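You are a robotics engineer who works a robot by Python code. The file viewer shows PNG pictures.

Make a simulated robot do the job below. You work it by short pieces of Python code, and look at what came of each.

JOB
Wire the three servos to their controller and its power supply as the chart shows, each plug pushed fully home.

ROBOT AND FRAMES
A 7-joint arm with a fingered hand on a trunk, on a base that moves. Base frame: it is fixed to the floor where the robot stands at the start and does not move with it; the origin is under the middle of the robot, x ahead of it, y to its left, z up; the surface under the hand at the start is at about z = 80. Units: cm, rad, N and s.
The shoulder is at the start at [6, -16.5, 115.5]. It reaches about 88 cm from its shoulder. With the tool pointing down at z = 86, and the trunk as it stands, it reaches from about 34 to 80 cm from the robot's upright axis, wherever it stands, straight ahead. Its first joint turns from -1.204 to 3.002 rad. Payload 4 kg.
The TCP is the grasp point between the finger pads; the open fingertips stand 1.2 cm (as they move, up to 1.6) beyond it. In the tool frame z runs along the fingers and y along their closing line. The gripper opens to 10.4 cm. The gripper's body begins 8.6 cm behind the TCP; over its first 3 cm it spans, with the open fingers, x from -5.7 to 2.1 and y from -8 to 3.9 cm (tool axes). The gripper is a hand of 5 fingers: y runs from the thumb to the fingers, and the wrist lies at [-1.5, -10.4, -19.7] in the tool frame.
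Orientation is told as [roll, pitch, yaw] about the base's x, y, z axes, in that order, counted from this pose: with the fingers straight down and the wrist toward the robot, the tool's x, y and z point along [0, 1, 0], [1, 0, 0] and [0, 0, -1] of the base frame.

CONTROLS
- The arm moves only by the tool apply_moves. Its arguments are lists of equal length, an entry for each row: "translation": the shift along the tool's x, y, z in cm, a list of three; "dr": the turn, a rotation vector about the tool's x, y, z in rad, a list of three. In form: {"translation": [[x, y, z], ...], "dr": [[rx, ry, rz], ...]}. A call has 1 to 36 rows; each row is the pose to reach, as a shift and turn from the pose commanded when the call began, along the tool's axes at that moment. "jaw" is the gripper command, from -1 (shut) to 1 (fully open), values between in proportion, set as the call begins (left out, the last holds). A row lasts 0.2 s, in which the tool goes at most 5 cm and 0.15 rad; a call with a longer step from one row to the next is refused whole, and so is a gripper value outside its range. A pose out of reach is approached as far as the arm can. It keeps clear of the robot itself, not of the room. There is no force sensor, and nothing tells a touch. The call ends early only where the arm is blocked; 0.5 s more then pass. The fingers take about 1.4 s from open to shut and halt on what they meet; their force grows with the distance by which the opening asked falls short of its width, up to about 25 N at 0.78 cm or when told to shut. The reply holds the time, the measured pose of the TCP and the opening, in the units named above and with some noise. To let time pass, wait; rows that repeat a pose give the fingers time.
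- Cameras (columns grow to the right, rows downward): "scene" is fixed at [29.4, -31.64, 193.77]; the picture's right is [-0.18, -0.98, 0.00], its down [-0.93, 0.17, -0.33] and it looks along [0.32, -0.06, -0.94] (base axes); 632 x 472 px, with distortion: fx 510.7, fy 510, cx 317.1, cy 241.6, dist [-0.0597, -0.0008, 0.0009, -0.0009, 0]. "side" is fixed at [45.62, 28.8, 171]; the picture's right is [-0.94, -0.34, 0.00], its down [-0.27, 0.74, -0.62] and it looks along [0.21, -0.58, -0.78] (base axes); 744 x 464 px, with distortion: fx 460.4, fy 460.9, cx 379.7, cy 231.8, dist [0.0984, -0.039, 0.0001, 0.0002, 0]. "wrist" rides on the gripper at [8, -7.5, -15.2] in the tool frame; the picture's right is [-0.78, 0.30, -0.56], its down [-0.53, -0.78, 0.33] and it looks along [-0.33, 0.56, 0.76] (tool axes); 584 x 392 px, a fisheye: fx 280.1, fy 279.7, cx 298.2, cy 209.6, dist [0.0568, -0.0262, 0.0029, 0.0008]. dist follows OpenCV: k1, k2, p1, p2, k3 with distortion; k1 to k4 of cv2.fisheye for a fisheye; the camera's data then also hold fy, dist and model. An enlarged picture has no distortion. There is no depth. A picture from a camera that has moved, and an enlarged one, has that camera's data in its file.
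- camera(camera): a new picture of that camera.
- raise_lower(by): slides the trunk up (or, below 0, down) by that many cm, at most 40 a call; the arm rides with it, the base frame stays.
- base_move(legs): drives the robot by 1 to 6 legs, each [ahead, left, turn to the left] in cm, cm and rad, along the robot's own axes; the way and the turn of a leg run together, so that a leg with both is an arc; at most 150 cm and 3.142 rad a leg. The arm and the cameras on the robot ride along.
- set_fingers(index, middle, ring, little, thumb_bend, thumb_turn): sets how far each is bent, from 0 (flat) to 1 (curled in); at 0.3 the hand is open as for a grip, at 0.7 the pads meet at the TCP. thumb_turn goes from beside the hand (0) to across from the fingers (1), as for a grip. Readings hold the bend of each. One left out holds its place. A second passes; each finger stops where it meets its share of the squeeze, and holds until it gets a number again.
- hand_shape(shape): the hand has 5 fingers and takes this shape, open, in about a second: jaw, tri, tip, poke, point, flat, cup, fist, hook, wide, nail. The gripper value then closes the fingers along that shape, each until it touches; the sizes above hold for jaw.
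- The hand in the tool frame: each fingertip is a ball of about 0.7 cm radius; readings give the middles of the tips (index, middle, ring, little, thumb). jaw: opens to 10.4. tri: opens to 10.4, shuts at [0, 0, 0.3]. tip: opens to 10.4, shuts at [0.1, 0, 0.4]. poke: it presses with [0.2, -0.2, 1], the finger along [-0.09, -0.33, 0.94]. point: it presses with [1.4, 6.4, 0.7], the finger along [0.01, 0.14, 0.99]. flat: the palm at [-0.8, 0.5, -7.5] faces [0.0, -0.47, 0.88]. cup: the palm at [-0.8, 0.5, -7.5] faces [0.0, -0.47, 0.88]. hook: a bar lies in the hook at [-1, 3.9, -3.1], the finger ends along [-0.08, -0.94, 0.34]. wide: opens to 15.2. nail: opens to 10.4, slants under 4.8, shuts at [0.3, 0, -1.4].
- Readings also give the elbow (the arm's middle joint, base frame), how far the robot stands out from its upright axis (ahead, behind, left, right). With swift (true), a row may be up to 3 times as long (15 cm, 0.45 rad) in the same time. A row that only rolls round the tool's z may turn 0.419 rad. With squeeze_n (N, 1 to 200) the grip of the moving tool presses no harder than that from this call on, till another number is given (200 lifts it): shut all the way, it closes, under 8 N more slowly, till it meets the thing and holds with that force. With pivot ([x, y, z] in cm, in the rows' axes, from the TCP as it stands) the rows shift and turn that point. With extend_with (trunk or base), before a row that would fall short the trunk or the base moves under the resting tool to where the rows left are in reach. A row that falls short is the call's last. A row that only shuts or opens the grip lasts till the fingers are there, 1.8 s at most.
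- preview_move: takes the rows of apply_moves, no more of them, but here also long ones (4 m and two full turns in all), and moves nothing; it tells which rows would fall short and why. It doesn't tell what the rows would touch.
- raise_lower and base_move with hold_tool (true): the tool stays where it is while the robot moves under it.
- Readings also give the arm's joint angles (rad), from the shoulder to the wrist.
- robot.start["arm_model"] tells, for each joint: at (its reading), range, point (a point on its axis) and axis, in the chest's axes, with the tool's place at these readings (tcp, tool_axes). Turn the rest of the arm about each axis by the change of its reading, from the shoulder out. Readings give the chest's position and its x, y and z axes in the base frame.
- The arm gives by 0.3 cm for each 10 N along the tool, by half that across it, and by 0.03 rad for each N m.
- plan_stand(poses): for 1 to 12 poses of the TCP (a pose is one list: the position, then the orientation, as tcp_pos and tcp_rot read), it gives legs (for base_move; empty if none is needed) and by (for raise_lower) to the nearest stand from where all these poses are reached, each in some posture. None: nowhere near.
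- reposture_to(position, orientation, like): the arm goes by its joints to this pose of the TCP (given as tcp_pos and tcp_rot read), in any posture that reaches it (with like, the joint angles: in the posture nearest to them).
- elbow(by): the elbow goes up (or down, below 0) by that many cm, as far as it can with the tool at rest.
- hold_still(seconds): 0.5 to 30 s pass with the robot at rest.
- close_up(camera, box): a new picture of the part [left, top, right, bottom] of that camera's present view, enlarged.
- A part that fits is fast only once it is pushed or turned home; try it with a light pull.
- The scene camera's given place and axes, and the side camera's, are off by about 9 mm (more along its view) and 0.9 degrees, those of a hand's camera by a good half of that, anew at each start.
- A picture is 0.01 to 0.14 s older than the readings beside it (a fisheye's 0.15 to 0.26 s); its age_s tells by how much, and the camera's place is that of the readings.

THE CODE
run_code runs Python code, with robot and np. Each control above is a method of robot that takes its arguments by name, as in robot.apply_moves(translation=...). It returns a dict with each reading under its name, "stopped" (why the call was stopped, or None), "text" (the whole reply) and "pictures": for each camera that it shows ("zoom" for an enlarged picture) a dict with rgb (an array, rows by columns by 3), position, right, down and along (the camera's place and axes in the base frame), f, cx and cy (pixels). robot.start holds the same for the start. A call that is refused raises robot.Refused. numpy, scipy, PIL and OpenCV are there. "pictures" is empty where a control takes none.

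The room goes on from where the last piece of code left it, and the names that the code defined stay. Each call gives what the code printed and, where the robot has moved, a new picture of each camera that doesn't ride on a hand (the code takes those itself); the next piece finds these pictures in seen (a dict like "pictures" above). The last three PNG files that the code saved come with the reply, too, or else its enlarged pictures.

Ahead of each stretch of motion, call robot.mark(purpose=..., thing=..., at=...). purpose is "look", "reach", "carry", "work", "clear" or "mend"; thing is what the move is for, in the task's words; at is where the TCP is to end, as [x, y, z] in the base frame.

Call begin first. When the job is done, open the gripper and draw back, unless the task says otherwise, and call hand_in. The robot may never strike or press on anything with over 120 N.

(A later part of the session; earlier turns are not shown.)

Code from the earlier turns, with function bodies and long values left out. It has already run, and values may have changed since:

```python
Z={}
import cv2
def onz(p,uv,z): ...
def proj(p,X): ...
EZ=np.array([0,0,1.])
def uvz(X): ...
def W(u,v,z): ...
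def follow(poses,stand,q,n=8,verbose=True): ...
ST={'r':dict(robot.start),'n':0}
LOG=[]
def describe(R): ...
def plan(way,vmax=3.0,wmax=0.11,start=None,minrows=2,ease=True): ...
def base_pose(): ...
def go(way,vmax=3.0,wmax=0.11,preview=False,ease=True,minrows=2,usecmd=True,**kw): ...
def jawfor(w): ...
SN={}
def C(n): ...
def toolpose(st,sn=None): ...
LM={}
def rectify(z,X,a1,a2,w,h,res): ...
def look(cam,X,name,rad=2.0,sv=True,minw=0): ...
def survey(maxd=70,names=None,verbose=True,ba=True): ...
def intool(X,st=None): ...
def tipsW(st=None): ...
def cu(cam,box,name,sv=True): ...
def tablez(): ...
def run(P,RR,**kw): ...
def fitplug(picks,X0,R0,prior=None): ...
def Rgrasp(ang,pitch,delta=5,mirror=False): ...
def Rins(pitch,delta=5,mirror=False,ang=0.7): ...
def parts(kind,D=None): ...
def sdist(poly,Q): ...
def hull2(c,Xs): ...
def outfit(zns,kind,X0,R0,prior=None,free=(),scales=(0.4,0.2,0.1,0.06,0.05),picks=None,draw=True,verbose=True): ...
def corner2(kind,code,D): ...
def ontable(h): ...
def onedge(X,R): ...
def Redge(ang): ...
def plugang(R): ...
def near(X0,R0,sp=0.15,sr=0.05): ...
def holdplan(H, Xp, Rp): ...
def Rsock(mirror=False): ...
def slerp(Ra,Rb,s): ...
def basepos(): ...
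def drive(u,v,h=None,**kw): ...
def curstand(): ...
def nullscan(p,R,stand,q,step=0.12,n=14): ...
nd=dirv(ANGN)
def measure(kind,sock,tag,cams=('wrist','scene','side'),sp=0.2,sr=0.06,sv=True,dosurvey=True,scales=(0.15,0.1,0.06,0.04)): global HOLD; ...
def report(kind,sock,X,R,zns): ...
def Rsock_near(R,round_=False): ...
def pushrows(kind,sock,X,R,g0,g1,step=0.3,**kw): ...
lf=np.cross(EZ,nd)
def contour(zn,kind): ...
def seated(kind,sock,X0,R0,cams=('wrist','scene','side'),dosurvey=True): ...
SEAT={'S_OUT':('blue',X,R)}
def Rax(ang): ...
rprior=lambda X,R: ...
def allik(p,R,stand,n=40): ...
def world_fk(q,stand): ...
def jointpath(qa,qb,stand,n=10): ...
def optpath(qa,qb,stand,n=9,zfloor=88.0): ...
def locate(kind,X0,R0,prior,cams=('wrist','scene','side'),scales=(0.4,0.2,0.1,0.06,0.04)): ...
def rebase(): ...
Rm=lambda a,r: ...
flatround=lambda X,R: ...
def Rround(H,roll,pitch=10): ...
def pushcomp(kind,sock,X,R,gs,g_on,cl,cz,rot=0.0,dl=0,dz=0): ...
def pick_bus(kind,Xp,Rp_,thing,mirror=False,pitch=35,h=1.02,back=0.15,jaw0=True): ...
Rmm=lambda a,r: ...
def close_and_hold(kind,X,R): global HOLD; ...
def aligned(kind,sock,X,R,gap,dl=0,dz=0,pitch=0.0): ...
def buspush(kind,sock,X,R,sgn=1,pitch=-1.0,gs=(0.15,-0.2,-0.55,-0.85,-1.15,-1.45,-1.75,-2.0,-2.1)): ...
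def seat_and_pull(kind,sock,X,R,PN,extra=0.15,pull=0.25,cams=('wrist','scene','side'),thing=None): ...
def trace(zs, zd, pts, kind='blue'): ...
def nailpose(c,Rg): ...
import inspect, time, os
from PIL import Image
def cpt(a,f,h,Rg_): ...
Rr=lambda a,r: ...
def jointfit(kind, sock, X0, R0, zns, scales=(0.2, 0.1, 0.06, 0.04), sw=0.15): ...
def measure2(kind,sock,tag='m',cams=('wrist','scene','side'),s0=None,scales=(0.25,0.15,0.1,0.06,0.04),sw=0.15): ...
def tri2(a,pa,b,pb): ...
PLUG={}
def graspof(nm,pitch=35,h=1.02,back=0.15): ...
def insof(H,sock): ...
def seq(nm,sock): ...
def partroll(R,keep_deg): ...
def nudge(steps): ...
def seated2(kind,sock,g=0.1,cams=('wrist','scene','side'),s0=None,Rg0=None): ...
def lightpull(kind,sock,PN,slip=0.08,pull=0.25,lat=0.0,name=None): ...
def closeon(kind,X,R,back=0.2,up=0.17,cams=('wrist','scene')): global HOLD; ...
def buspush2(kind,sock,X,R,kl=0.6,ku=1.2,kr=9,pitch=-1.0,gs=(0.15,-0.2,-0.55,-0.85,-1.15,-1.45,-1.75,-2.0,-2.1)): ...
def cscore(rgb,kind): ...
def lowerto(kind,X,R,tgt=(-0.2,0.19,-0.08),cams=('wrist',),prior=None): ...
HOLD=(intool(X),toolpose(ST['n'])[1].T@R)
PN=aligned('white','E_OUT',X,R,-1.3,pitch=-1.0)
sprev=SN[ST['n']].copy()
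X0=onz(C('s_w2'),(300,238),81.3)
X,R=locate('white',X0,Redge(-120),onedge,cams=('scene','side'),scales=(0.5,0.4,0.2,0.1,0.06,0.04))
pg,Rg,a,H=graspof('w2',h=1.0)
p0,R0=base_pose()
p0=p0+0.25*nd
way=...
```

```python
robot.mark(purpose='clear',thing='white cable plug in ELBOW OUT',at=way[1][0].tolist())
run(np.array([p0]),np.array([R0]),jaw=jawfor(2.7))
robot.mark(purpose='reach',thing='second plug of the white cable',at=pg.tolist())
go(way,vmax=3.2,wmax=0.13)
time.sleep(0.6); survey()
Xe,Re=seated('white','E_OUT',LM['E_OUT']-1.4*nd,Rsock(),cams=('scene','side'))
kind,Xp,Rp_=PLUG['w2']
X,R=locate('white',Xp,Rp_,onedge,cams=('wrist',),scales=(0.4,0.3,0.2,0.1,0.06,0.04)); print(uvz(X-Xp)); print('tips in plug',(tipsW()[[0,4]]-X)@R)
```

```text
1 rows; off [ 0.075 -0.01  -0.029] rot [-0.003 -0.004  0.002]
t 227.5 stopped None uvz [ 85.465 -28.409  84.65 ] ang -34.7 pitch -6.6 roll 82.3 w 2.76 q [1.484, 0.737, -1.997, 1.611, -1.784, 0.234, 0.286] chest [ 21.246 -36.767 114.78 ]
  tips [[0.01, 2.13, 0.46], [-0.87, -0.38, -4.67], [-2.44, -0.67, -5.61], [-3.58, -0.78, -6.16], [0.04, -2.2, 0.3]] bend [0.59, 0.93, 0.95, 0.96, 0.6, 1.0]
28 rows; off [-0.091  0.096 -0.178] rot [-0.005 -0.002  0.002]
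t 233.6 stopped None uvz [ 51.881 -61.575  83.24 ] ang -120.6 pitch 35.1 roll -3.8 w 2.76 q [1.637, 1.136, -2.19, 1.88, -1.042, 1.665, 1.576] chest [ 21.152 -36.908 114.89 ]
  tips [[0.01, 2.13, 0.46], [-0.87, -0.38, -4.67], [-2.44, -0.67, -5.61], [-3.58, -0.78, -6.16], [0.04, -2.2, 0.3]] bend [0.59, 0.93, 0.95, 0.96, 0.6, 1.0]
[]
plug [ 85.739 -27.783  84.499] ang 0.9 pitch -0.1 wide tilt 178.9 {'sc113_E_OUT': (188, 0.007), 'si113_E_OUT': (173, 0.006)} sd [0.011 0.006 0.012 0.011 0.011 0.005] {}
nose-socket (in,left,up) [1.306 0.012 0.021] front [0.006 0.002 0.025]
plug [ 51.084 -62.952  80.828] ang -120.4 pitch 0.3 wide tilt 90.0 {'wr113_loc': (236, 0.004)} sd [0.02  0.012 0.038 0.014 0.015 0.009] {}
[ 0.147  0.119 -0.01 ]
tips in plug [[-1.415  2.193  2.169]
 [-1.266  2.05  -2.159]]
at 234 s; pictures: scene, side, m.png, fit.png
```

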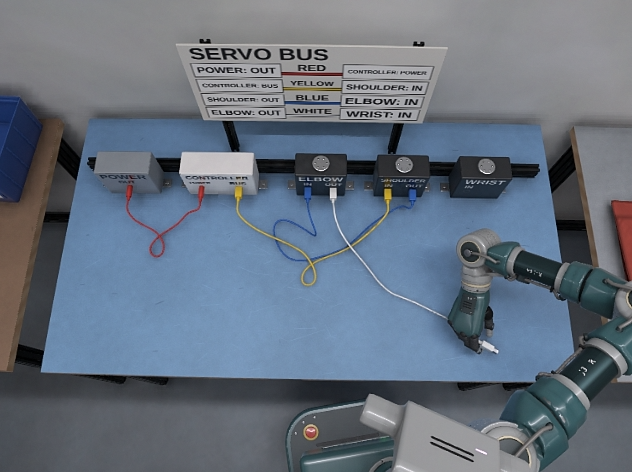

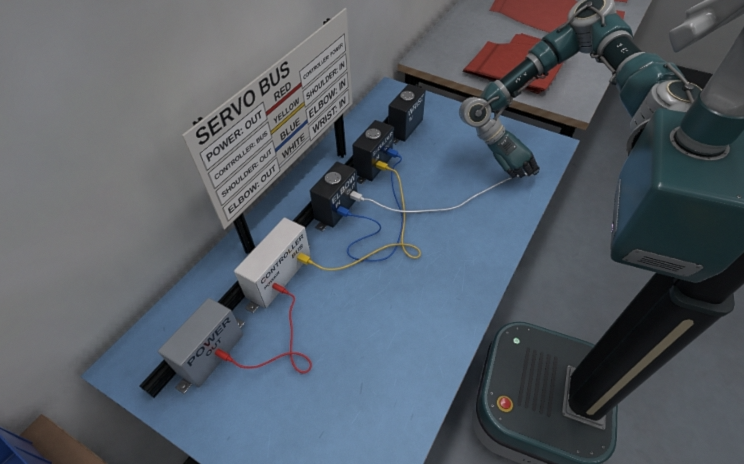

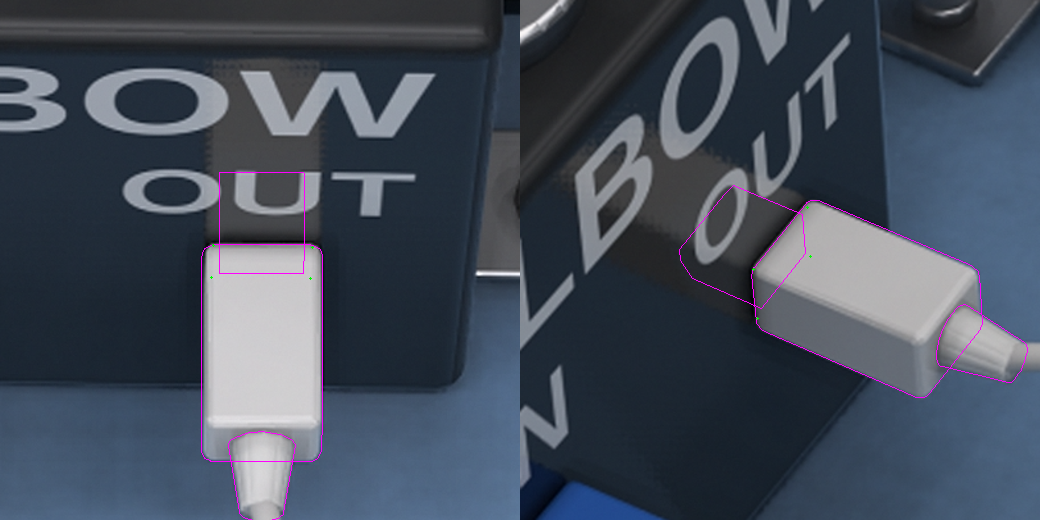

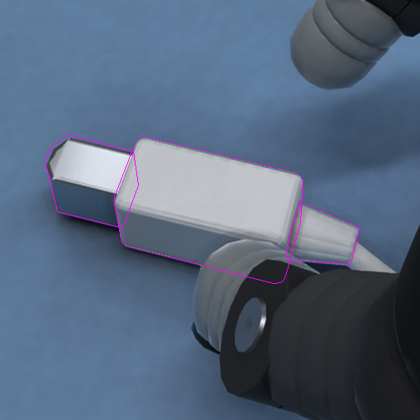

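```python
SEAT['E_OUT']=('white',Xe,Re)
X,R=lowerto('white',X,R,tgt=(-0.2,0.15,0.0))
X,R=closeon('white',X,R,cams=('wrist',))
rebase(); p0,R0=base_pose()
pi,Ri=holdplan(HOLD,LM['W_IN']-1.4*nd,Rsock()); pre=pi-3.1*nd+0.4*EZ; print(uvz(pi))
way=[(p0+2.0*EZ-1.2*Rg[:,2],R0),(W(58,-59,86.5),Rmm(-85,0)),(W(68,-58,88),Rmm(-32,14)),(W(75,-59,89),Rmm(-3,56)),(pi-5.5*nd+2.0*EZ,Ri),(pre,Ri)]
follow([('w',p,R) for p,R in way],curstand(),np.array(ST['r']['joint angles']))
go(way+[(pi+0.7*nd,Ri)],vmax=3.0,wmax=0.13,preview=True);
```

```text
6 rows; off [-0.156  0.109  0.038] rot [-0.005 -0.002  0.002]
t 235.2 stopped None uvz [ 51.24  -62.558  81.49 ] ang -120.6 pitch 35.1 roll -3.8 w 2.77 q [1.58, 1.155, -2.173, 1.868, -1.086, 1.649, 1.55] chest [ 21.119 -36.894 114.67 ]
  tips [[0.01, 2.13, 0.46], [-0.87, -0.38, -4.67], [-2.44, -0.67, -5.61], [-3.58, -0.78, -6.16], [-0.06, -2.01, 0.28]] bend [0.59, 0.93, 0.95, 0.96, 0.6, 1.0]
plug [ 50.916 -62.917  80.825] ang -120.2 pitch 0.6 wide tilt 90.0 {'wr114_loc': (209, 0.006)} sd [0.022 0.014 0.038 0.016 0.017 0.011] {}
tips in plug [[-0.312  0.439  2.063]
 [-0.249  0.273 -2.078]]
shift [-0.048 -0.067 -0.185]
1 rows; off [-0.068  0.082  0.003] rot [-0.007 -0.004  0.004]
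t 235.9 stopped None uvz [ 51.279 -62.652  81.27 ] ang -120.6 pitch 35.2 roll -3.7 w 1.5 q [1.578, 1.157, -2.175, 1.868, -1.089, 1.649, 1.55] chest [ 21.117 -36.884 114.68 ]
  tips [[-0.03, 1.43, 0.42], [-0.87, -0.38, -4.67], [-2.44, -0.67, -5.61], [-3.58, -0.78, -6.16], [0.13, -1.59, 0.31]] bend [0.63, 0.93, 0.95, 0.96, 0.64, 1.0]
plug [ 50.936 -62.887  80.645] ang -118.1 pitch 4.6 wide tilt 87.6 {'wr115_loc': (198, 0.011)} sd [0.067 0.04  0.139 0.031 0.033 0.019] {}
tips in plug [[-0.251  0.324  1.287]
 [ 0.083  0.413 -1.72 ]]
(array([-0.052,  0.118,  0.739]), array([[ 0.86 ,  0.507,  0.057],
       [-0.083,  0.029,  0.996],
       [ 0.503, -0.862,  0.067]]))
[ 85.71  -60.474  84.633]
w        [ 1.35  1.22 -1.81  1.89 -1.12  1.81  1.63] err 0.00 worst 0.00 margin 0.20 j6 elbow z 111
w        [ 1.68  0.87 -2.14  1.89 -1.2   1.88  1.32] err 0.00 worst 0.00 margin 0.12 j6 elbow z 116
w        [ 1.78  0.92 -2.16  2.16 -1.9   1.84  0.73] err 0.00 worst 0.00 margin 0.16 j6 elbow z 118
w        [ 0.98  1.53 -1.22  2.12 -1.99  0.99 -0.15] err 0.00 worst 0.00 margin 0.40 j4 elbow z 114
w        [ 0.57  1.41 -0.93  1.55 -0.81  0.76 -1.25] err 0.00 worst 0.00 margin 0.96 j4 elbow z 110
w        [ 0.54  1.3  -0.83  1.43 -0.9   0.83 -1.23] err 0.00 worst 0.00 margin 1.08 j4 elbow z 106
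30 rows; every row is in reach
fingertips at the last pose, as now bent (base frame): [[73.4, -76.0, 83.2], [69.4, -79.2, 85.2], [67.6, -78.8, 85.7], [66.4, -78.5, 85.9], [73.5, -76.1, 86.0]]
at 236 s; pictures: scene, side, fit.png
```

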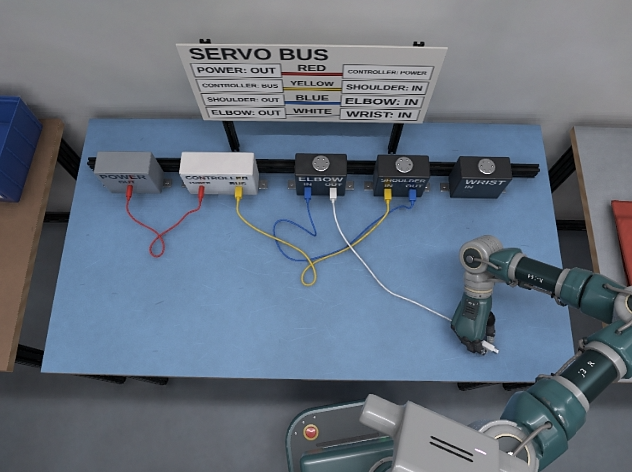

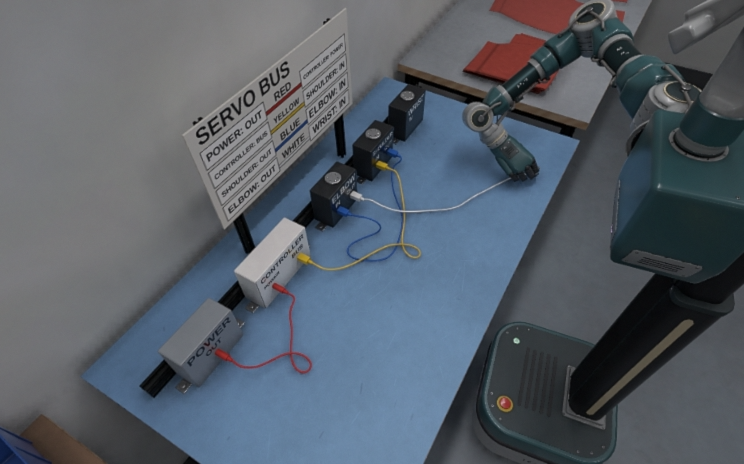

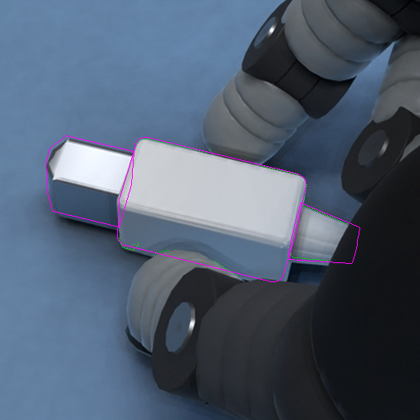

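```python
Xt=W(50.92,-62.92,80.83); Rt_=Redge(-120.2)
HOLD=(intool(Xt),toolpose(ST['n'])[1].T@Rt_); print(HOLD)
pi,Ri=holdplan(HOLD,LM['W_IN']-1.4*nd,Rsock()); pre=pi-3.1*nd+0.4*EZ
way=way[:4]+[(pi-5.5*nd+2.0*EZ,Ri),(pre,Ri)]
P,RR=plan(way,3.0,0.13,base_pose()); P=np.vstack([[p0],P]); RR=np.concatenate([[R0],RR])
robot.mark(purpose='carry',thing='white cable plug to WRIST IN',at=pi.tolist())
run(P,RR)
time.sleep(0.6)
X,R,zns=measure2('white','W_IN',scales=(0.4,0.3,0.2,0.1,0.06,0.04))
```

```text
(array([0.084, 0.125, 0.609]), array([[ 0.818,  0.576,  0.006],
       [-0.052,  0.064,  0.997],
       [ 0.573, -0.815,  0.082]]))
30 rows; off [ 0.15  -0.201 -0.174] rot [ 0.008  0.001 -0.   ]
t 243.0 stopped None uvz [ 82.664 -60.482  84.87 ] ang -34.7 pitch -0.7 roll 85.5 w 0.97 q [1.559, 1.372, -2.101, 1.543, -0.517, 0.524, -1.401] chest [ 21.128 -37.045 114.8  ]
  tips [[0.11, 0.99, 0.47], [-0.97, -0.16, -5.99], [-2.49, -0.42, -6.53], [-3.74, -0.63, -7.13], [0.19, -1.17, 0.34]] bend [0.67, 1.0, 1.0, 1.0, 0.66, 1.0]
patches 3
plug [ 82.972 -59.914  84.86 ] ang -1.6 pitch -2.4 tilt 177.6 {'wr116_m': (88, 0.009), 'sc116_m': (119, 0.005), 'si116_m': (81, 0.006)} sd [0.008 0.009 0.011 0.013 0.005 0.004 0.016 0.034 0.021] hand offset [0.04  0.083 0.003]
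in hand [-0.056 -0.03   0.551]
nose-socket (in,left,up) [-1.754 -0.175  0.276] front [-3.052 -0.128  0.332]
shift [-0.141 -0.155 -0.058]
at 243 s; pictures: scene, side, m.png
```

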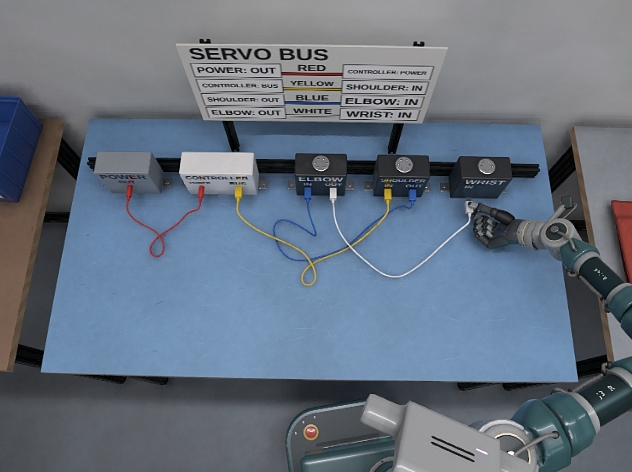

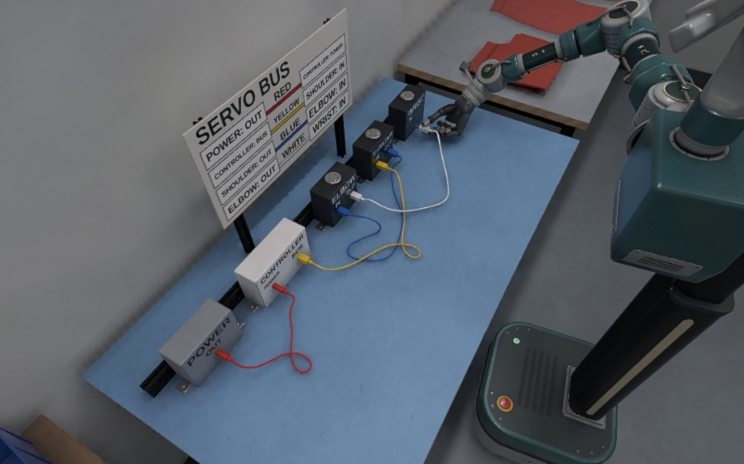

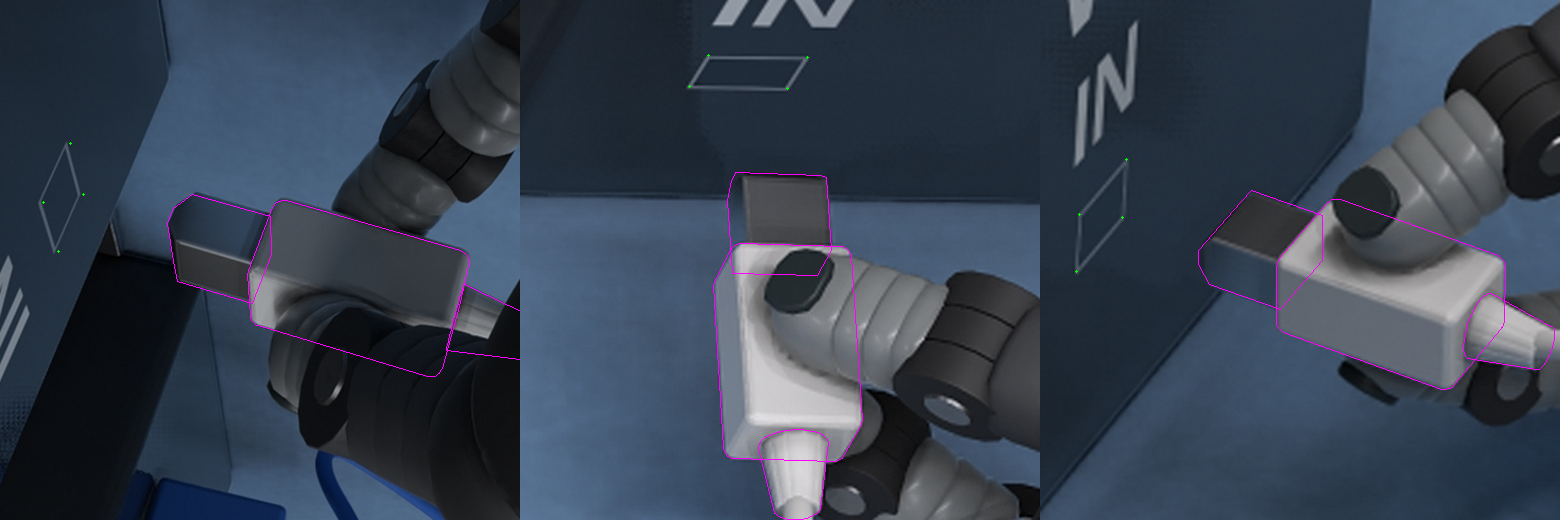

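```python
HOLD=(intool(X),toolpose(ST['n'])[1].T@R); sprev=SN[ST['n']].copy()
pa,Ra=aligned('white','W_IN',X,R,0.3,pitch=-1.0); print(describe(Ra))
robot.mark(purpose='work',thing='white cable plug into WRIST IN',at=aligned('white','W_IN',X,R,-1.3)[0].tolist())
go([(pa,Ra)],vmax=0.7,wmax=0.04)
time.sleep(0.6)
X,R,zns=measure2('white','W_IN',s0=sprev)
look('wrist',LM['S_OUT']-0.5*nd,'w_b',2.0)
```

```text
ang -32.6 pitch -0.4 roll 88.0
5 rows; off [ 0.029 -0.124 -0.253] rot [ 0.01   0.002 -0.005]
t 244.2 stopped None uvz [ 84.002 -60.34   84.42 ] ang -32.9 pitch -0.9 roll 88.1 w 0.97 q [1.461, 1.323, -2.023, 1.443, -0.358, 0.583, -1.573] chest [ 21.138 -37.043 114.8  ]
  tips [[0.11, 0.99, 0.47], [-0.97, -0.16, -5.99], [-2.49, -0.42, -6.53], [-3.74, -0.63, -7.13], [0.19, -1.17, 0.34]] bend [0.67, 1.0, 1.0, 1.0, 0.66, 1.0]
patches 3
plug [ 84.31  -59.816  84.521] ang 0.5 pitch -1.3 tilt 179.9 {'wr117_m': (108, 0.008), 'sc117_m': (126, 0.006), 'si117_m': (83, 0.007)} sd [0.008 0.009 0.012 0.014 0.005 0.004 0.015 0.035 0.021] hand offset [0.058 0.107 0.06 ]
in hand [-0.019 -0.059  0.484]
nose-socket (in,left,up) [-0.417  0.009 -0.009] front [-1.717  0.009  0.02 ]
shift [ 0.038 -0.029 -0.067]
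at 244 s; pictures: scene, side, m.png, w_b.png
```

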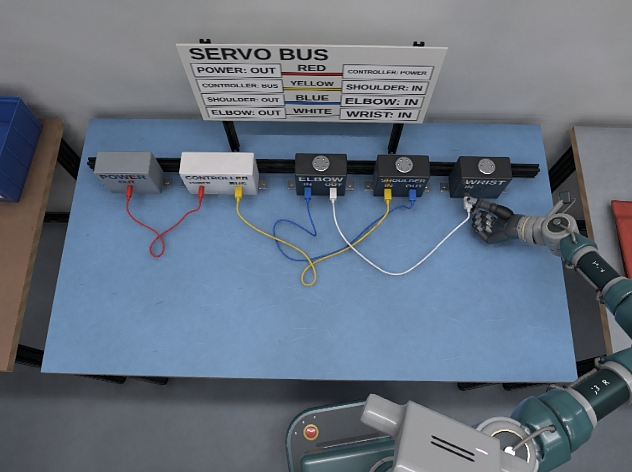

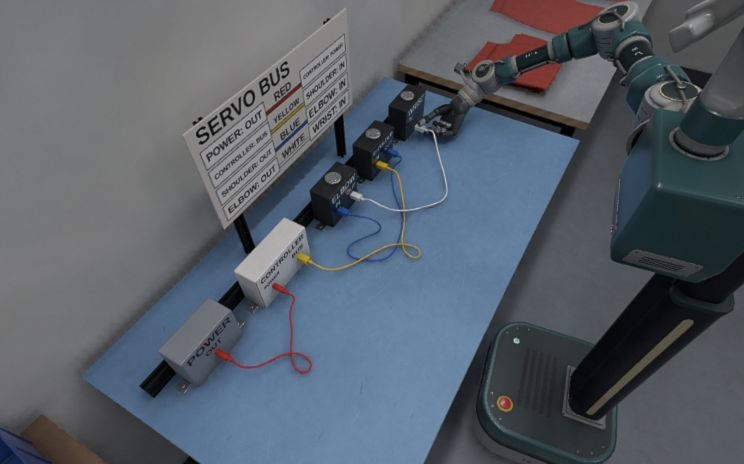

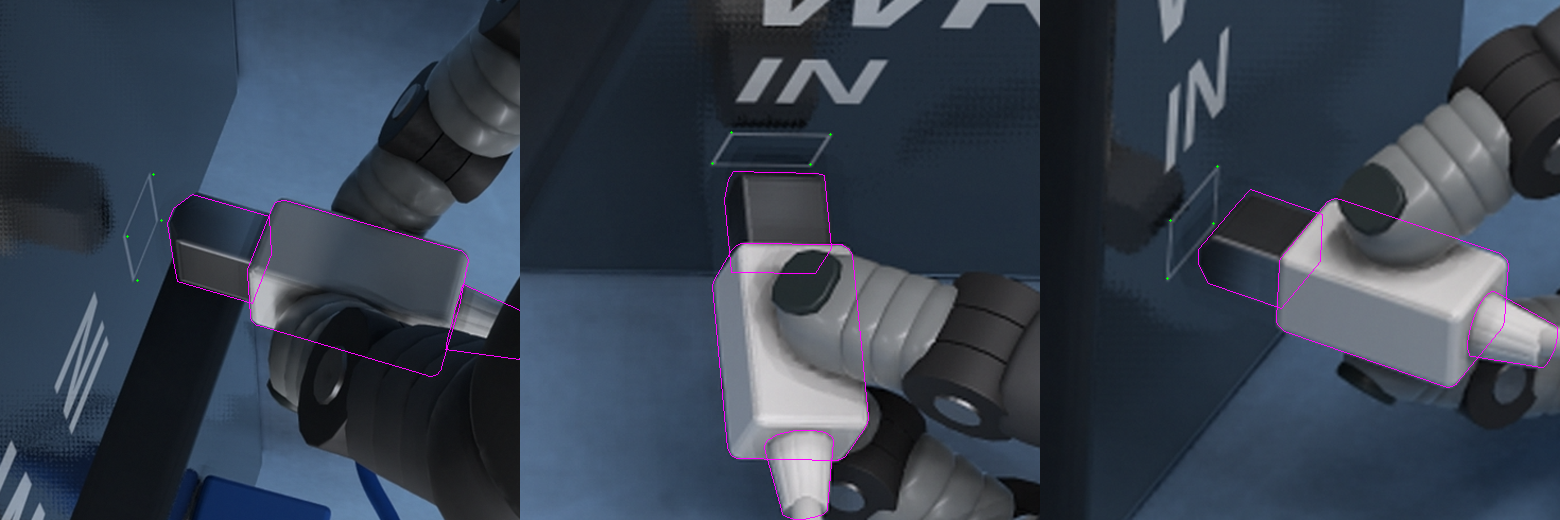

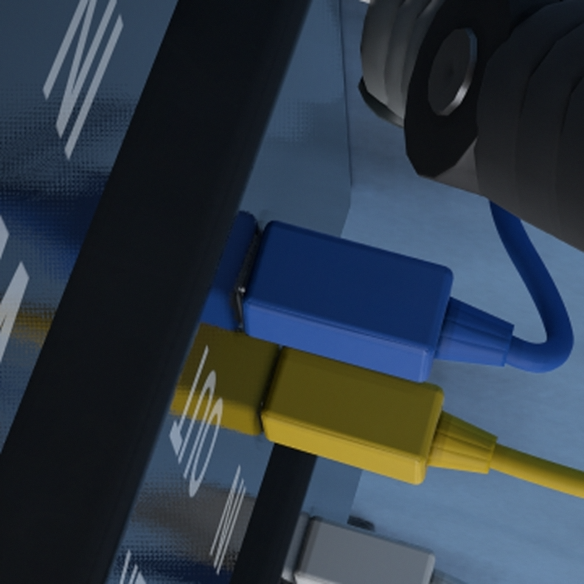

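```python
HOLD=(intool(X),toolpose(ST['n'])[1].T@R); sprev=SN[ST['n']].copy()
P,RR=buspush2('white','W_IN',X,R,kl=0.7,ku=1.5,kr=10,gs=(0.15,-0.2,-0.55,-0.85,-1.15,-1.45,-1.75,-2.0,-2.2)); PN=aligned('white','W_IN',X,R,-1.3,pitch=-1.0)
run(P,RR); time.sleep(0.6)
X,R=seated2('white','W_IN',0.15,s0=sprev)
```

```text
9 rows; off [-0.51  -0.328 -0.481] rot [0.003 0.012 0.006]
t 246.3 stopped None uvz [ 86.075 -60.307  84.68 ] ang -32.4 pitch -3.5 roll 84.8 w 0.83 q [1.489, 1.248, -2.037, 1.335, -0.389, 0.672, -1.482] chest [ 20.967 -37.005 114.62 ]
  tips [[0.1, 1.12, 0.38], [-0.97, -0.16, -5.99], [-2.49, -0.42, -6.53], [-3.74, -0.63, -7.13], [-0.15, -1.03, 0.14]] bend [0.67, 1.0, 1.0, 1.0, 0.67, 1.0]
plug [ 86.034 -59.797  84.502] ang 0.7 pitch -0.3 tilt 178.3 {'wr118_W_IN': (83, 0.008), 'sc118_W_IN': (68, 0.007), 'si118_W_IN': (60, 0.013)} sd [0.009 0.014 0.015 0.017 0.006 0.006 0.024 0.116 0.058] hand offset [-0.047 -0.022 -0.05 ]
in hand [-0.272  0.114  0.462]
nose-socket (in,left,up) [1.31  0.019 0.018] front [0.01  0.015 0.024]
tips in plug [[ 0.179 -0.294 -1.02 ]
 [ 0.03  -0.309  1.153]]
at 246 s; pictures: scene, side, m.png
```

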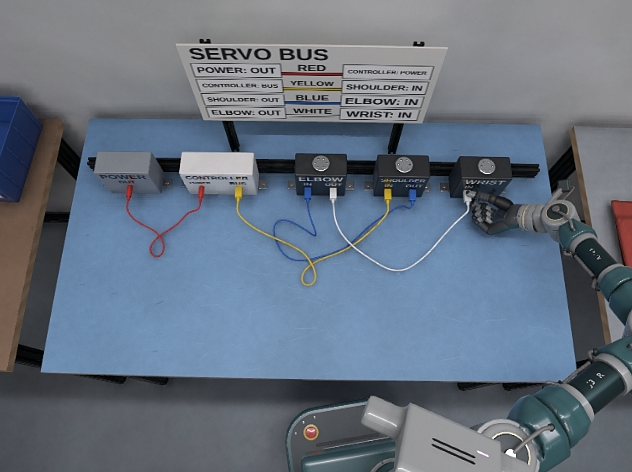

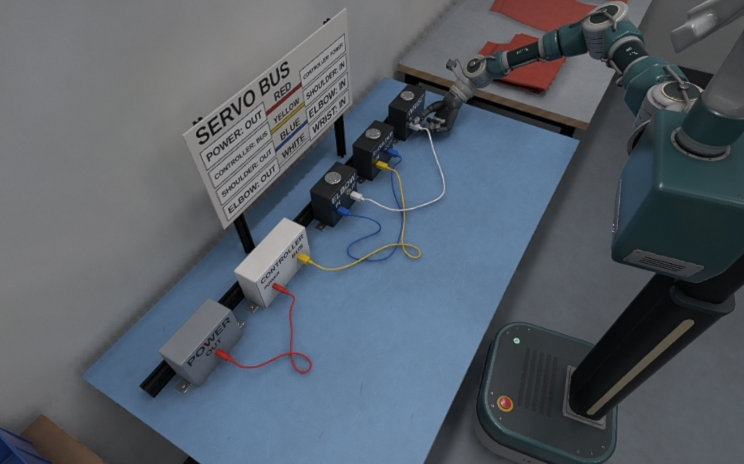

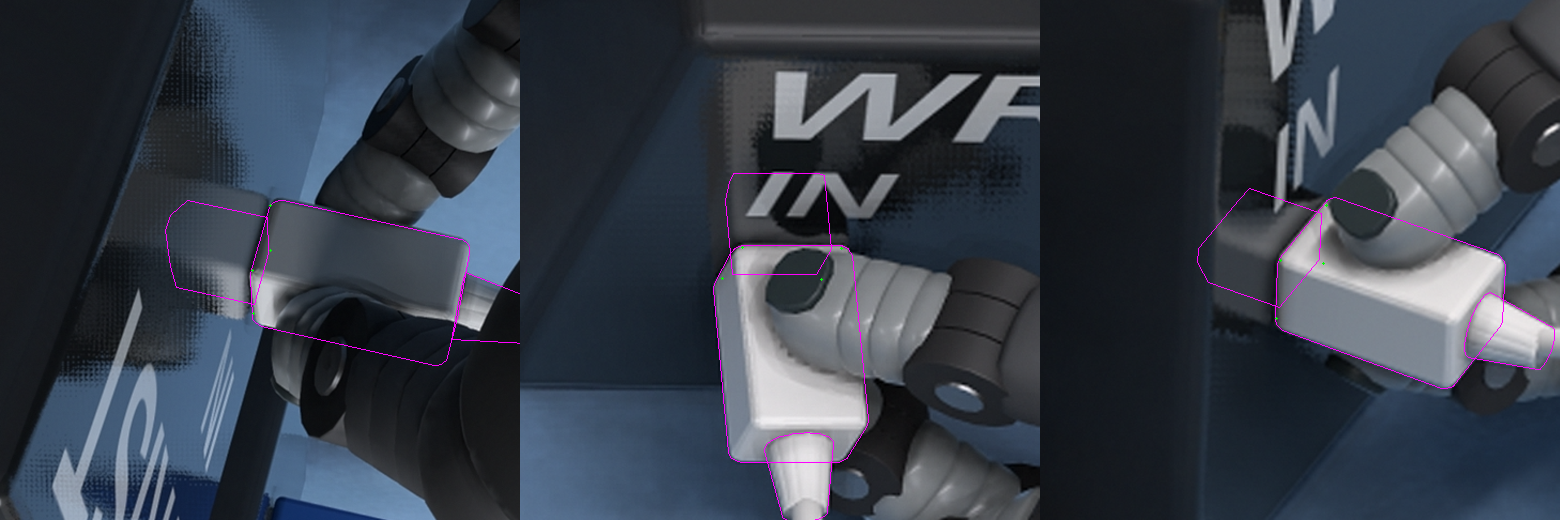

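```python
X,R=lightpull('white','W_IN',PN,slip=0.1,name='WRIST IN'); SEAT['W_IN']=('white',X,R); os.remove('m.png')
look('wrist',LM['W_IN']-0.5*nd,'w_a',1.8)
look('wrist',LM['S_OUT']-0.8*nd+1.5*lf,'w_b',2.2)
look('scene',LM['S_OUT']-1.5*nd+3*lf,'s_b',4.2)
```

```text
3 rows; off [ 0.314 -0.007 -0.157] rot [ 0.001  0.004 -0.006]
t 247.3 stopped None uvz [ 85.853 -60.218  84.55 ] ang -33.0 pitch -1.8 roll 86.7 w 0.81 q [1.463, 1.276, -2.014, 1.375, -0.374, 0.62, -1.527] chest [ 21.293 -37.002 114.65 ]
  tips [[0.06, 0.97, 0.41], [-0.97, -0.16, -5.99], [-2.49, -0.42, -6.53], [-3.74, -0.63, -7.13], [0.1, -1.1, 0.19]] bend [0.67, 1.0, 1.0, 1.0, 0.66, 1.0]
plug [ 86.028 -59.799  84.465] ang 0.6 pitch 0.4 tilt 178.5 {'wr119_W_IN': (85, 0.008), 'sc119_W_IN': (75, 0.004), 'si119_W_IN': (78, 0.01)} sd [0.008 0.013 0.015 0.017 0.005 0.005 0.027 0.12  0.058] hand offset [ 0.025 -0.077 -0.038]
in hand [-0.144  0.028  0.499]
nose-socket (in,left,up) [1.307 0.01  0.012] front [0.007 0.008 0.003]
tips in plug [[ 0.072 -0.208 -0.943]
 [ 0.091 -0.368  1.133]]
at 247 s; pictures: scene, side, w_a.png, w_b.png, s_b.png
```

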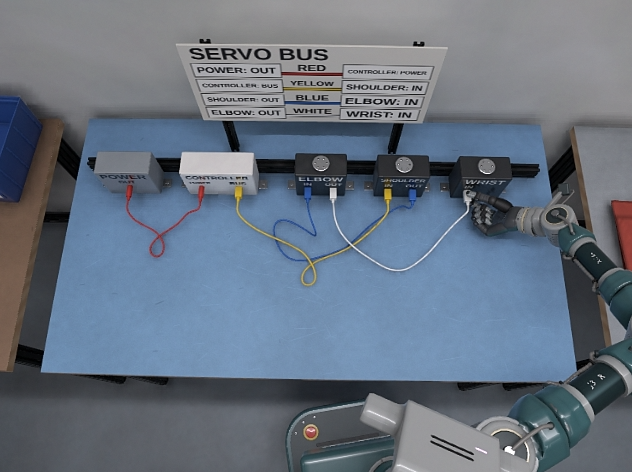

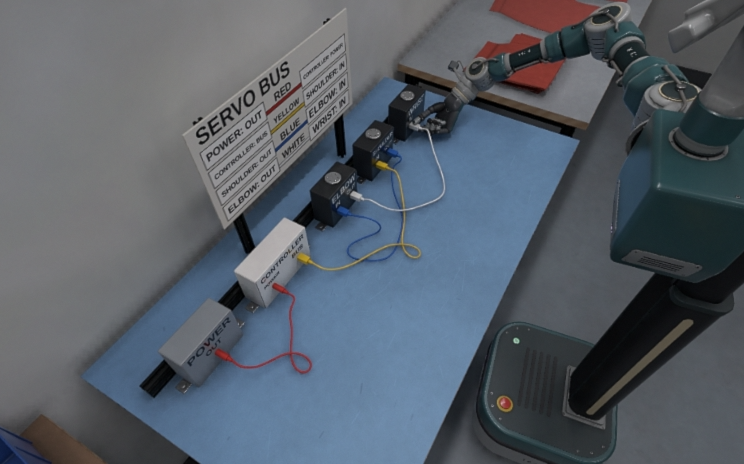

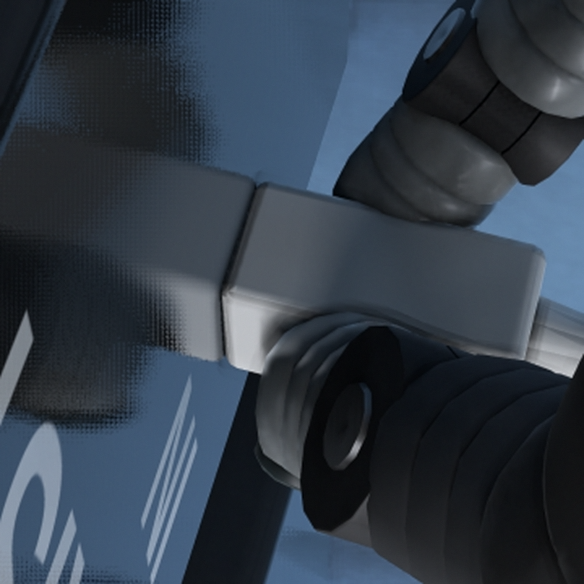

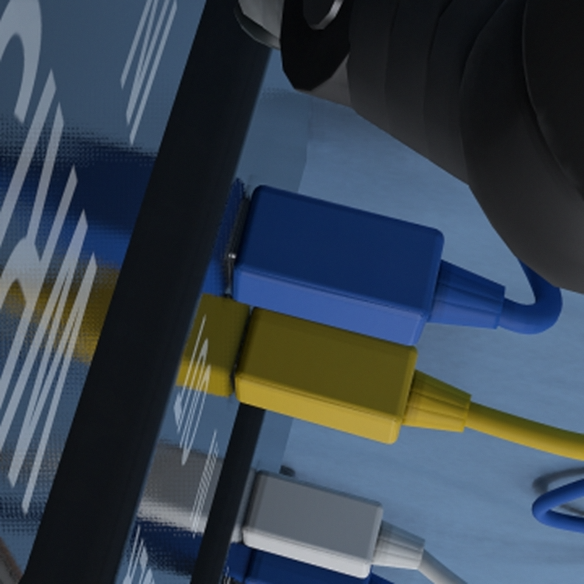

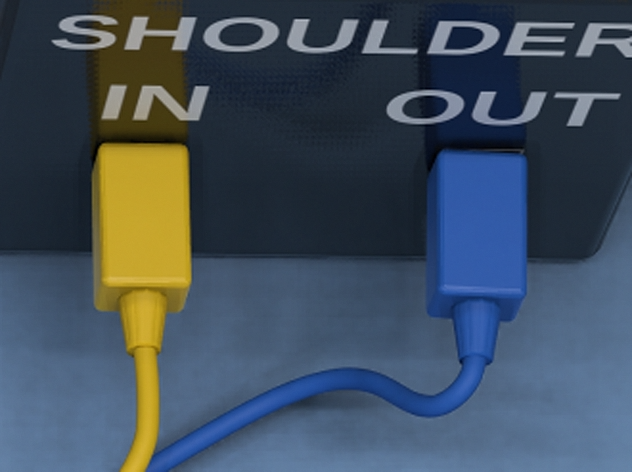

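```python
for i in list(range(16,29))+[88,89,90,91,92,93,117,118,119]:
    l=LOG[i]; print(i,l['t'],uvz(l['tcp_pos']).round(2),'chest u %.2f'%uvz(l['chest position'])[0],'w',l['gripper_width'],'q4 %.3f'%l['joint angles'][3],l['fingertips'][4])
for sock,kind in (('S_OUT','blue'),('S_IN','yellow'),('E_IN','blue'),('E_OUT','white')):
    print(sock); seated(kind,sock,LM[sock]-1.4*nd,Rsock(),cams=('scene','side'))
os.remove('m.png')
look('scene',LM['S_OUT']-0.3*nd+0.5*EZ,'s_a',1.6); look('wrist',LM['S_OUT']-0.3*nd,'w_a',1.2)
print([k for k in Z if 'S_OUT' in k and not k.startswith('w1')][:30])
```

```text
16 37.9 [ 82.   -47.25  84.61] chest u 21.13 w 0.87 q4 1.340 [0.17, -1.16, 0.34]
17 39.8 [ 83.72 -47.34  84.52] chest u 21.15 w 0.87 q4 1.230 [0.17, -1.16, 0.34]
18 41.7 [ 85.23 -47.37  84.35] chest u 20.96 w 0.87 q4 1.175 [0.14, -1.18, 0.26]
19 42.5 [ 85.18 -47.25  84.41] chest u 20.77 w 0.86 q4 1.161 [0.01, -1.04, 0.21]
20 43.2 [ 85.07 -47.2   84.41] chest u 21.20 w 0.85 q4 1.201 [0.23, -1.12, 0.23]
21 44.7 [ 84.94 -46.98  84.3 ] chest u 21.19 w 2.64 q4 1.204 [-0.01, -1.96, 0.29]
22 46.4 [ 84.79 -47.    84.63] chest u 21.10 w 0.96 q4 1.218 [0.09, -1.18, 0.19]
23 48.0 [ 85.25 -47.33  84.33] chest u 20.62 w 0.92 q4 1.155 [-0.35, -1.06, 0.21]
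24 49.1 [ 85.69 -46.88  84.52] chest u 20.98 w 0.93 q4 1.134 [-0.3, -0.99, 0.01]
25 49.7 [ 85.72 -46.91  84.55] chest u 20.94 w 0.93 q4 1.127 [-0.3, -0.99, 0.01]
26 50.9 [ 85.53 -46.93  84.54] chest u 21.23 w 0.92 q4 1.157 [-0.09, -1.07, 0.2]
27 51.6 [ 85.42 -46.97  84.7 ] chest u 20.96 w 1.3 q4 1.150 [-0.05, -1.31, 0.2]
28 54.5 [ 75.66 -38.77  94.57] chest u 20.83 w 2.79 q4 2.234 [0.01, -2.14, 0.3]
88 178.4 [ 83.91 -41.27  84.88] chest u 21.37 w 1.03 q4 1.548 [0.1, -1.01, 0.31]
89 180.5 [ 85.75 -41.24  84.5 ] chest u 21.14 w 0.9 q4 1.433 [-0.35, -0.82, 0.13]
90 181.5 [ 86.07 -41.42  84.66] chest u 21.29 w 0.89 q4 1.408 [-0.4, -0.72, 0.03]
91 182.0 [ 86.04 -41.41  84.87] chest u 21.28 w 0.9 q4 1.401 [-0.4, -0.72, 0.03]
92 183.1 [ 85.73 -41.31  84.69] chest u 21.54 w 0.69 q4 1.454 [-0.14, -0.93, 0.2]
93 184.5 [ 85.78 -41.23  84.49] chest u 21.41 w 2.86 q4 1.438 [0.0, -2.09, 0.39]
117 244.2 [ 84.   -60.34  84.42] chest u 21.14 w 0.97 q4 1.443 [0.19, -1.17, 0.34]
118 246.3 [ 86.07 -60.31  84.68] chest u 20.97 w 0.83 q4 1.335 [-0.15, -1.03, 0.14]
119 247.3 [ 85.85 -60.22  84.55] chest u 21.29 w 0.81 q4 1.375 [0.1, -1.1, 0.19]
S_OUT
plug [ 85.904 -46.689  84.417] ang -2.1 pitch 1.4 wide tilt 178.8 {'sc119_S_OUT': (195, 0.008), 'si119_S_OUT': (185, 0.01)} sd [0.011 0.008 0.012 0.015 0.011 0.006] {}
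nose-socket (in,left,up) [ 1.311 -0.045  0.006] front [ 0.013  0.015 -0.025]
S_IN
plug [ 85.865 -40.746  84.512] ang -0.4 pitch -0.8 wide tilt 177.1 {'sc119_S_IN': (162, 0.006), 'si119_S_IN': (183, 0.006)} sd [0.01  0.008 0.012 0.014 0.011 0.006] {}
nose-socket (in,left,up) [ 1.328 -0.001  0.004] front [0.029 0.019 0.022]
E_IN
plug [ 85.716 -21.761  84.547] ang 0.8 pitch -1.0 wide tilt -178.8 {'sc119_E_IN': (179, 0.008), 'si119_E_IN': (177, 0.009)} sd [0.012 0.015 0.022 0.03  0.016 0.007] {}
nose-socket (in,left,up) [1.324 0.041 0.029] front [0.024 0.032 0.051]
E_OUT
plug [ 85.74  -27.779  84.495] ang 0.6 pitch -0.2 wide tilt 179.0 {'sc119_E_OUT': (186, 0.005), 'si119_E_OUT': (171, 0.007)} sd [0.011 0.006 0.012 0.011 0.011 0.005] {}
nose-socket (in,left,up) [1.307 0.001 0.01 ] front [ 0.007 -0.003  0.015]
['wr21_S_OUT', 'sc21_S_OUT', 'si21_S_OUT', 'wr22_S_OUT', 'sc22_S_OUT', 'si22_S_OUT', 'wr23_S_OUT', 'sc23_S_OUT', 'si23_S_OUT', 'wr24_S_OUT', 'sc24_S_OUT', 'si24_S_OUT', 'wr25_S_OUT', 'sc25_S_OUT', 'si25_S_OUT', 'wr26_S_OUT', 'sc26_S_OUT', 'si26_S_OUT', 'sc28_S_OUT', 'si28_S_OUT', 'w87_L_S_OUT', 'w87_T_S_OUT', 'w88_L_S_OUT', 'w88_T_S_OUT', 'sc94_S_OUT', 'si94_S_OUT', 'sc119_S_OUT', 'si119_S_OUT']
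at 247 s; pictures: s_a.png, w_a.png
```

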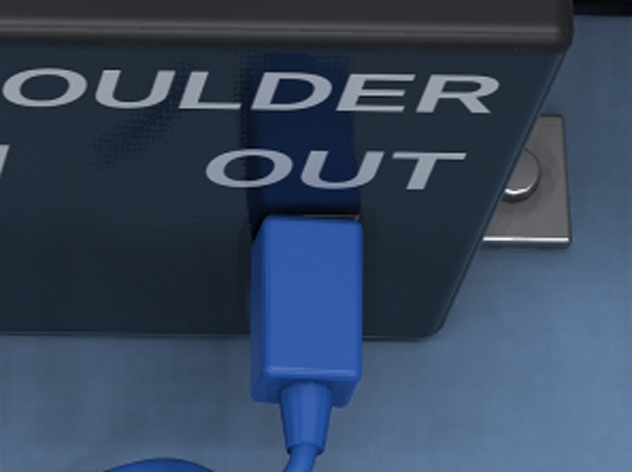

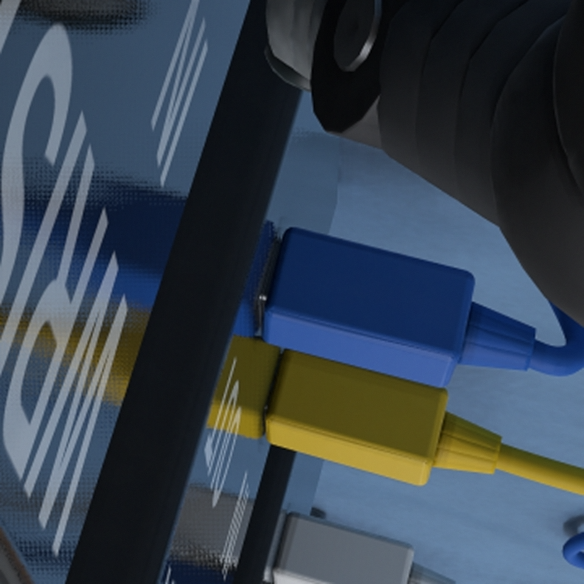

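```python
tiles=[]
for zn in ('sc25_S_OUT','sc26_S_OUT','sc28_S_OUT','sc94_S_OUT','sc119_S_OUT'):
    im_=rectify(Z[zn],LM['S_OUT']-1.2*nd+0.64*EZ,-lf,-nd,3.4,4.6,0.0115) if False else None
    c=C(zn); S=LM['S_OUT']+0.64*EZ
    gu,gv=np.meshgrid(np.arange(-1.6,1.6,0.01),np.arange(0.8,-3.6,-0.01)); Xs=S+gu[...,None]*(-lf)+gv[...,None]*nd
    q=proj(c,Xs.reshape(-1,3)).reshape(gu.shape+(2,)).astype(np.float32)
    t=cv2.remap(Z[zn]['rgb'],q[...,0],q[...,1],cv2.INTER_CUBIC); t=np.clip(t.astype(float)*1.5,0,255).astype('uint8'); t[80,::6]=(255,255,0); t[360,::6]=(255,255,0); tiles.append(t)
Image.fromarray(np.hstack(tiles)).save('cmp.png')
```

```text
at 247 s; pictures: cmp.png
```

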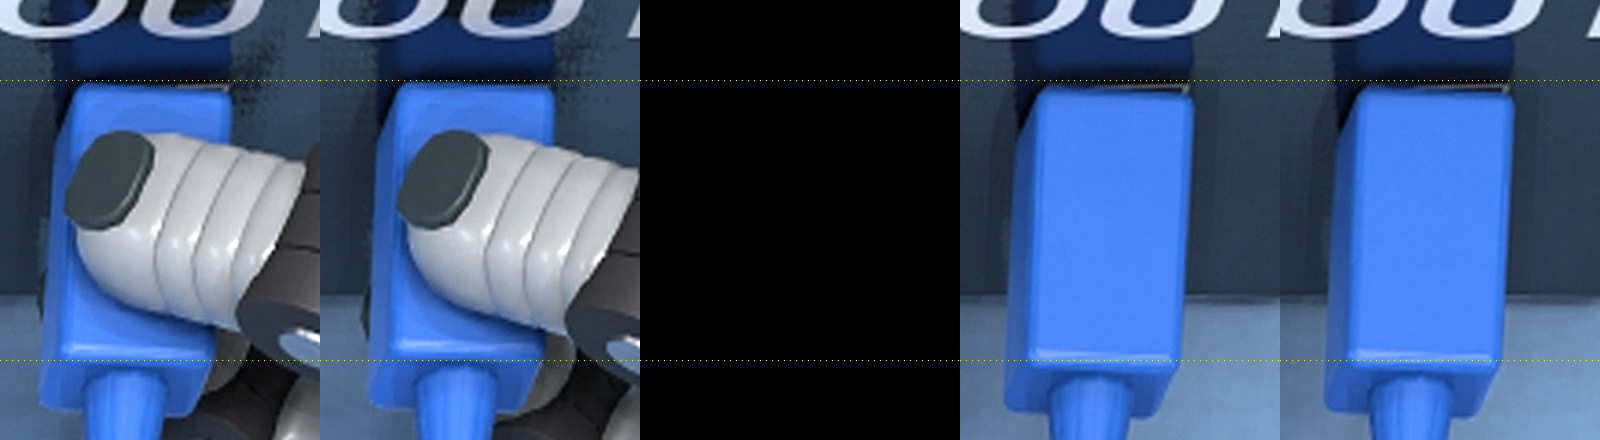

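```python
p0,R0=base_pose(); p0=p0+0.25*nd
w1_=[(p0-2.6*R0[:,2]-0.4*nd+0.5*EZ,R0),(p0-4.0*R0[:,2]-3.0*nd+4.5*EZ,slerp(R0,Rmm(-5,55),0.4))]
w2_=[(W(68,-63,97),Rmm(-8,45))]
robot.mark(purpose='clear',thing='white cable plug in WRIST IN',at=w2_[-1][0].tolist())
run(np.array([p0]),np.array([R0]),jaw=jawfor(2.7))
go(w1_,vmax=2.4,wmax=0.1)
go(w2_,vmax=3.5,wmax=0.13,jaw=1.0)
time.sleep(0.8)
tiles=[]
for sock,kind in (('P_OUT','red'),('C_POW','red'),('C_BUS','yellow'),('E_IN','blue'),('E_OUT','white'),('S_IN','yellow'),('S_OUT','blue'),('W_IN','white')):
    print(sock,end=' '); seated(kind,sock,LM[sock]-1.4*nd,Rsock(),cams=('scene','side'))
    tiles.append(np.array(Image.open('m.png').resize((640,320))))
os.remove('m.png')
Image.fromarray(np.vstack([np.hstack(tiles[i:i+2]) for i in range(0,8,2)])).save('all.png')
cu('scene',[70,30,560,310],'final')
```

```text
1 rows; off [ 0.08  -0.292 -0.177] rot [ 0.002  0.001 -0.006]
t 248.0 stopped None uvz [ 85.869 -60.501  84.53 ] ang -33.0 pitch -1.7 roll 86.9 w 1.31 q [1.459, 1.271, -2.012, 1.368, -0.37, 0.621, -1.529] chest [ 21.17  -36.945 114.78 ]
  tips [[0.11, 1.33, 0.37], [-0.97, -0.16, -5.99], [-2.49, -0.42, -6.53], [-3.74, -0.63, -7.13], [0.13, -1.43, 0.42]] bend [0.65, 1.0, 1.0, 1.0, 0.65, 1.0]
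7 rows; off [ 0.238 -0.108  0.021] rot [ 0.006  0.    -0.005]
t 249.8 stopped None uvz [ 80.876 -63.71   89.41 ] ang -35.2 pitch 6.3 roll 73.6 w 2.71 q [1.768, 1.524, -2.079, 1.71, -1.183, 0.684, -0.867] chest [ 21.122 -36.965 114.77 ]
  tips [[-0.03, 2.11, 0.4], [-0.84, -0.31, -4.84], [-2.52, -0.69, -5.72], [-3.59, -0.75, -6.2], [0.01, -2.27, 0.31]] bend [0.59, 0.93, 0.95, 0.96, 0.59, 1.0]
7 rows; off [ 0.205 -0.138 -0.08 ] rot [ 0.009 -0.002 -0.   ]
t 251.7 stopped None uvz [ 68.205 -63.138  96.92 ] ang -34.6 pitch 23.6 roll 41.4 w 9.7 q [1.852, 1.719, -1.785, 2.374, -1.943, 1.435, -0.143] chest [ 21.028 -36.902 114.61 ]
  tips [[-0.03, 5.85, 0.18], [-0.84, -0.31, -4.84], [-2.52, -0.69, -5.72], [-3.59, -0.75, -6.2], [0.04, -5.86, 0.08]] bend [0.3, 0.93, 0.95, 0.96, 0.35, 0.97]
P_OUT plug [85.341 21.17  84.494] ang 1.7 pitch -0.3 wide tilt 179.9 {'sc122_P_OUT': (137, 0.005), 'si122_P_OUT': (93, 0.004)} sd [0.013 0.005 0.014 0.088 0.019 0.004] {}
nose-socket (in,left,up) [ 0.948  0.024 -0.004] front [0.028 0.004 0.001]
C_POW plug [85.506  3.726 84.526] ang 0.1 pitch -0.1 wide tilt 179.5 {'sc122_C_POW': (92, 0.008), 'si122_C_POW': (71, 0.007)} sd [0.013 0.011 0.03  0.074 0.027 0.007] {}
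nose-socket (in,left,up) [0.938 0.01  0.047] front [0.018 0.016 0.048]
C_BUS plug [85.587 -5.266 84.494] ang 1.5 pitch -2.6 wide tilt -175.5 {'sc122_C_BUS': (107, 0.007), 'si122_C_BUS': (83, 0.011)} sd [0.011 0.011 0.031 0.016 0.017 0.007] {}
nose-socket (in,left,up) [ 1.321  0.092 -0.106] front [ 0.023  0.069 -0.048]
E_IN plug [ 85.715 -21.761  84.546] ang 0.9 pitch -1.0 wide tilt -178.8 {'sc122_E_IN': (178, 0.008), 'si122_E_IN': (177, 0.009)} sd [0.011 0.007 0.013 0.015 0.011 0.005] {}
nose-socket (in,left,up) [1.323 0.042 0.027] front [0.024 0.033 0.05 ]
E_OUT plug [ 85.739 -27.779  84.495] ang 0.6 pitch -0.2 wide tilt 179.0 {'sc122_E_OUT': (186, 0.006), 'si122_E_OUT': (171, 0.006)} sd [0.011 0.006 0.012 0.011 0.011 0.006] {}
nose-socket (in,left,up) [1.307 0.001 0.013] front [ 0.007 -0.002  0.017]
S_IN plug [ 85.864 -40.748  84.509] ang -0.4 pitch -0.8 wide tilt 176.9 {'sc122_S_IN': (157, 0.006), 'si122_S_IN': (183, 0.006)} sd [0.011 0.008 0.012 0.014 0.011 0.006] {}
nose-socket (in,left,up) [ 1.327 -0.005  0.   ] front [0.028 0.016 0.019]
S_OUT plug [ 85.904 -46.689  84.418] ang -2.1 pitch 1.4 wide tilt 178.8 {'sc122_S_OUT': (195, 0.008), 'si122_S_OUT': (185, 0.009)} sd [0.011 0.008 0.012 0.015 0.011 0.006] {}
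nose-socket (in,left,up) [ 1.311 -0.044  0.006] front [ 0.013  0.015 -0.025]
W_IN plug [ 86.015 -59.785  84.513] ang 0.6 pitch -0.5 wide tilt 179.0 {'sc122_W_IN': (195, 0.008), 'si122_W_IN': (195, 0.005)} sd [0.011 0.009 0.011 0.014 0.01  0.007] {}
nose-socket (in,left,up) [1.294 0.027 0.016] front [-0.006  0.024  0.028]
at 268 s; pictures: scene, side, all.png, final.png
```

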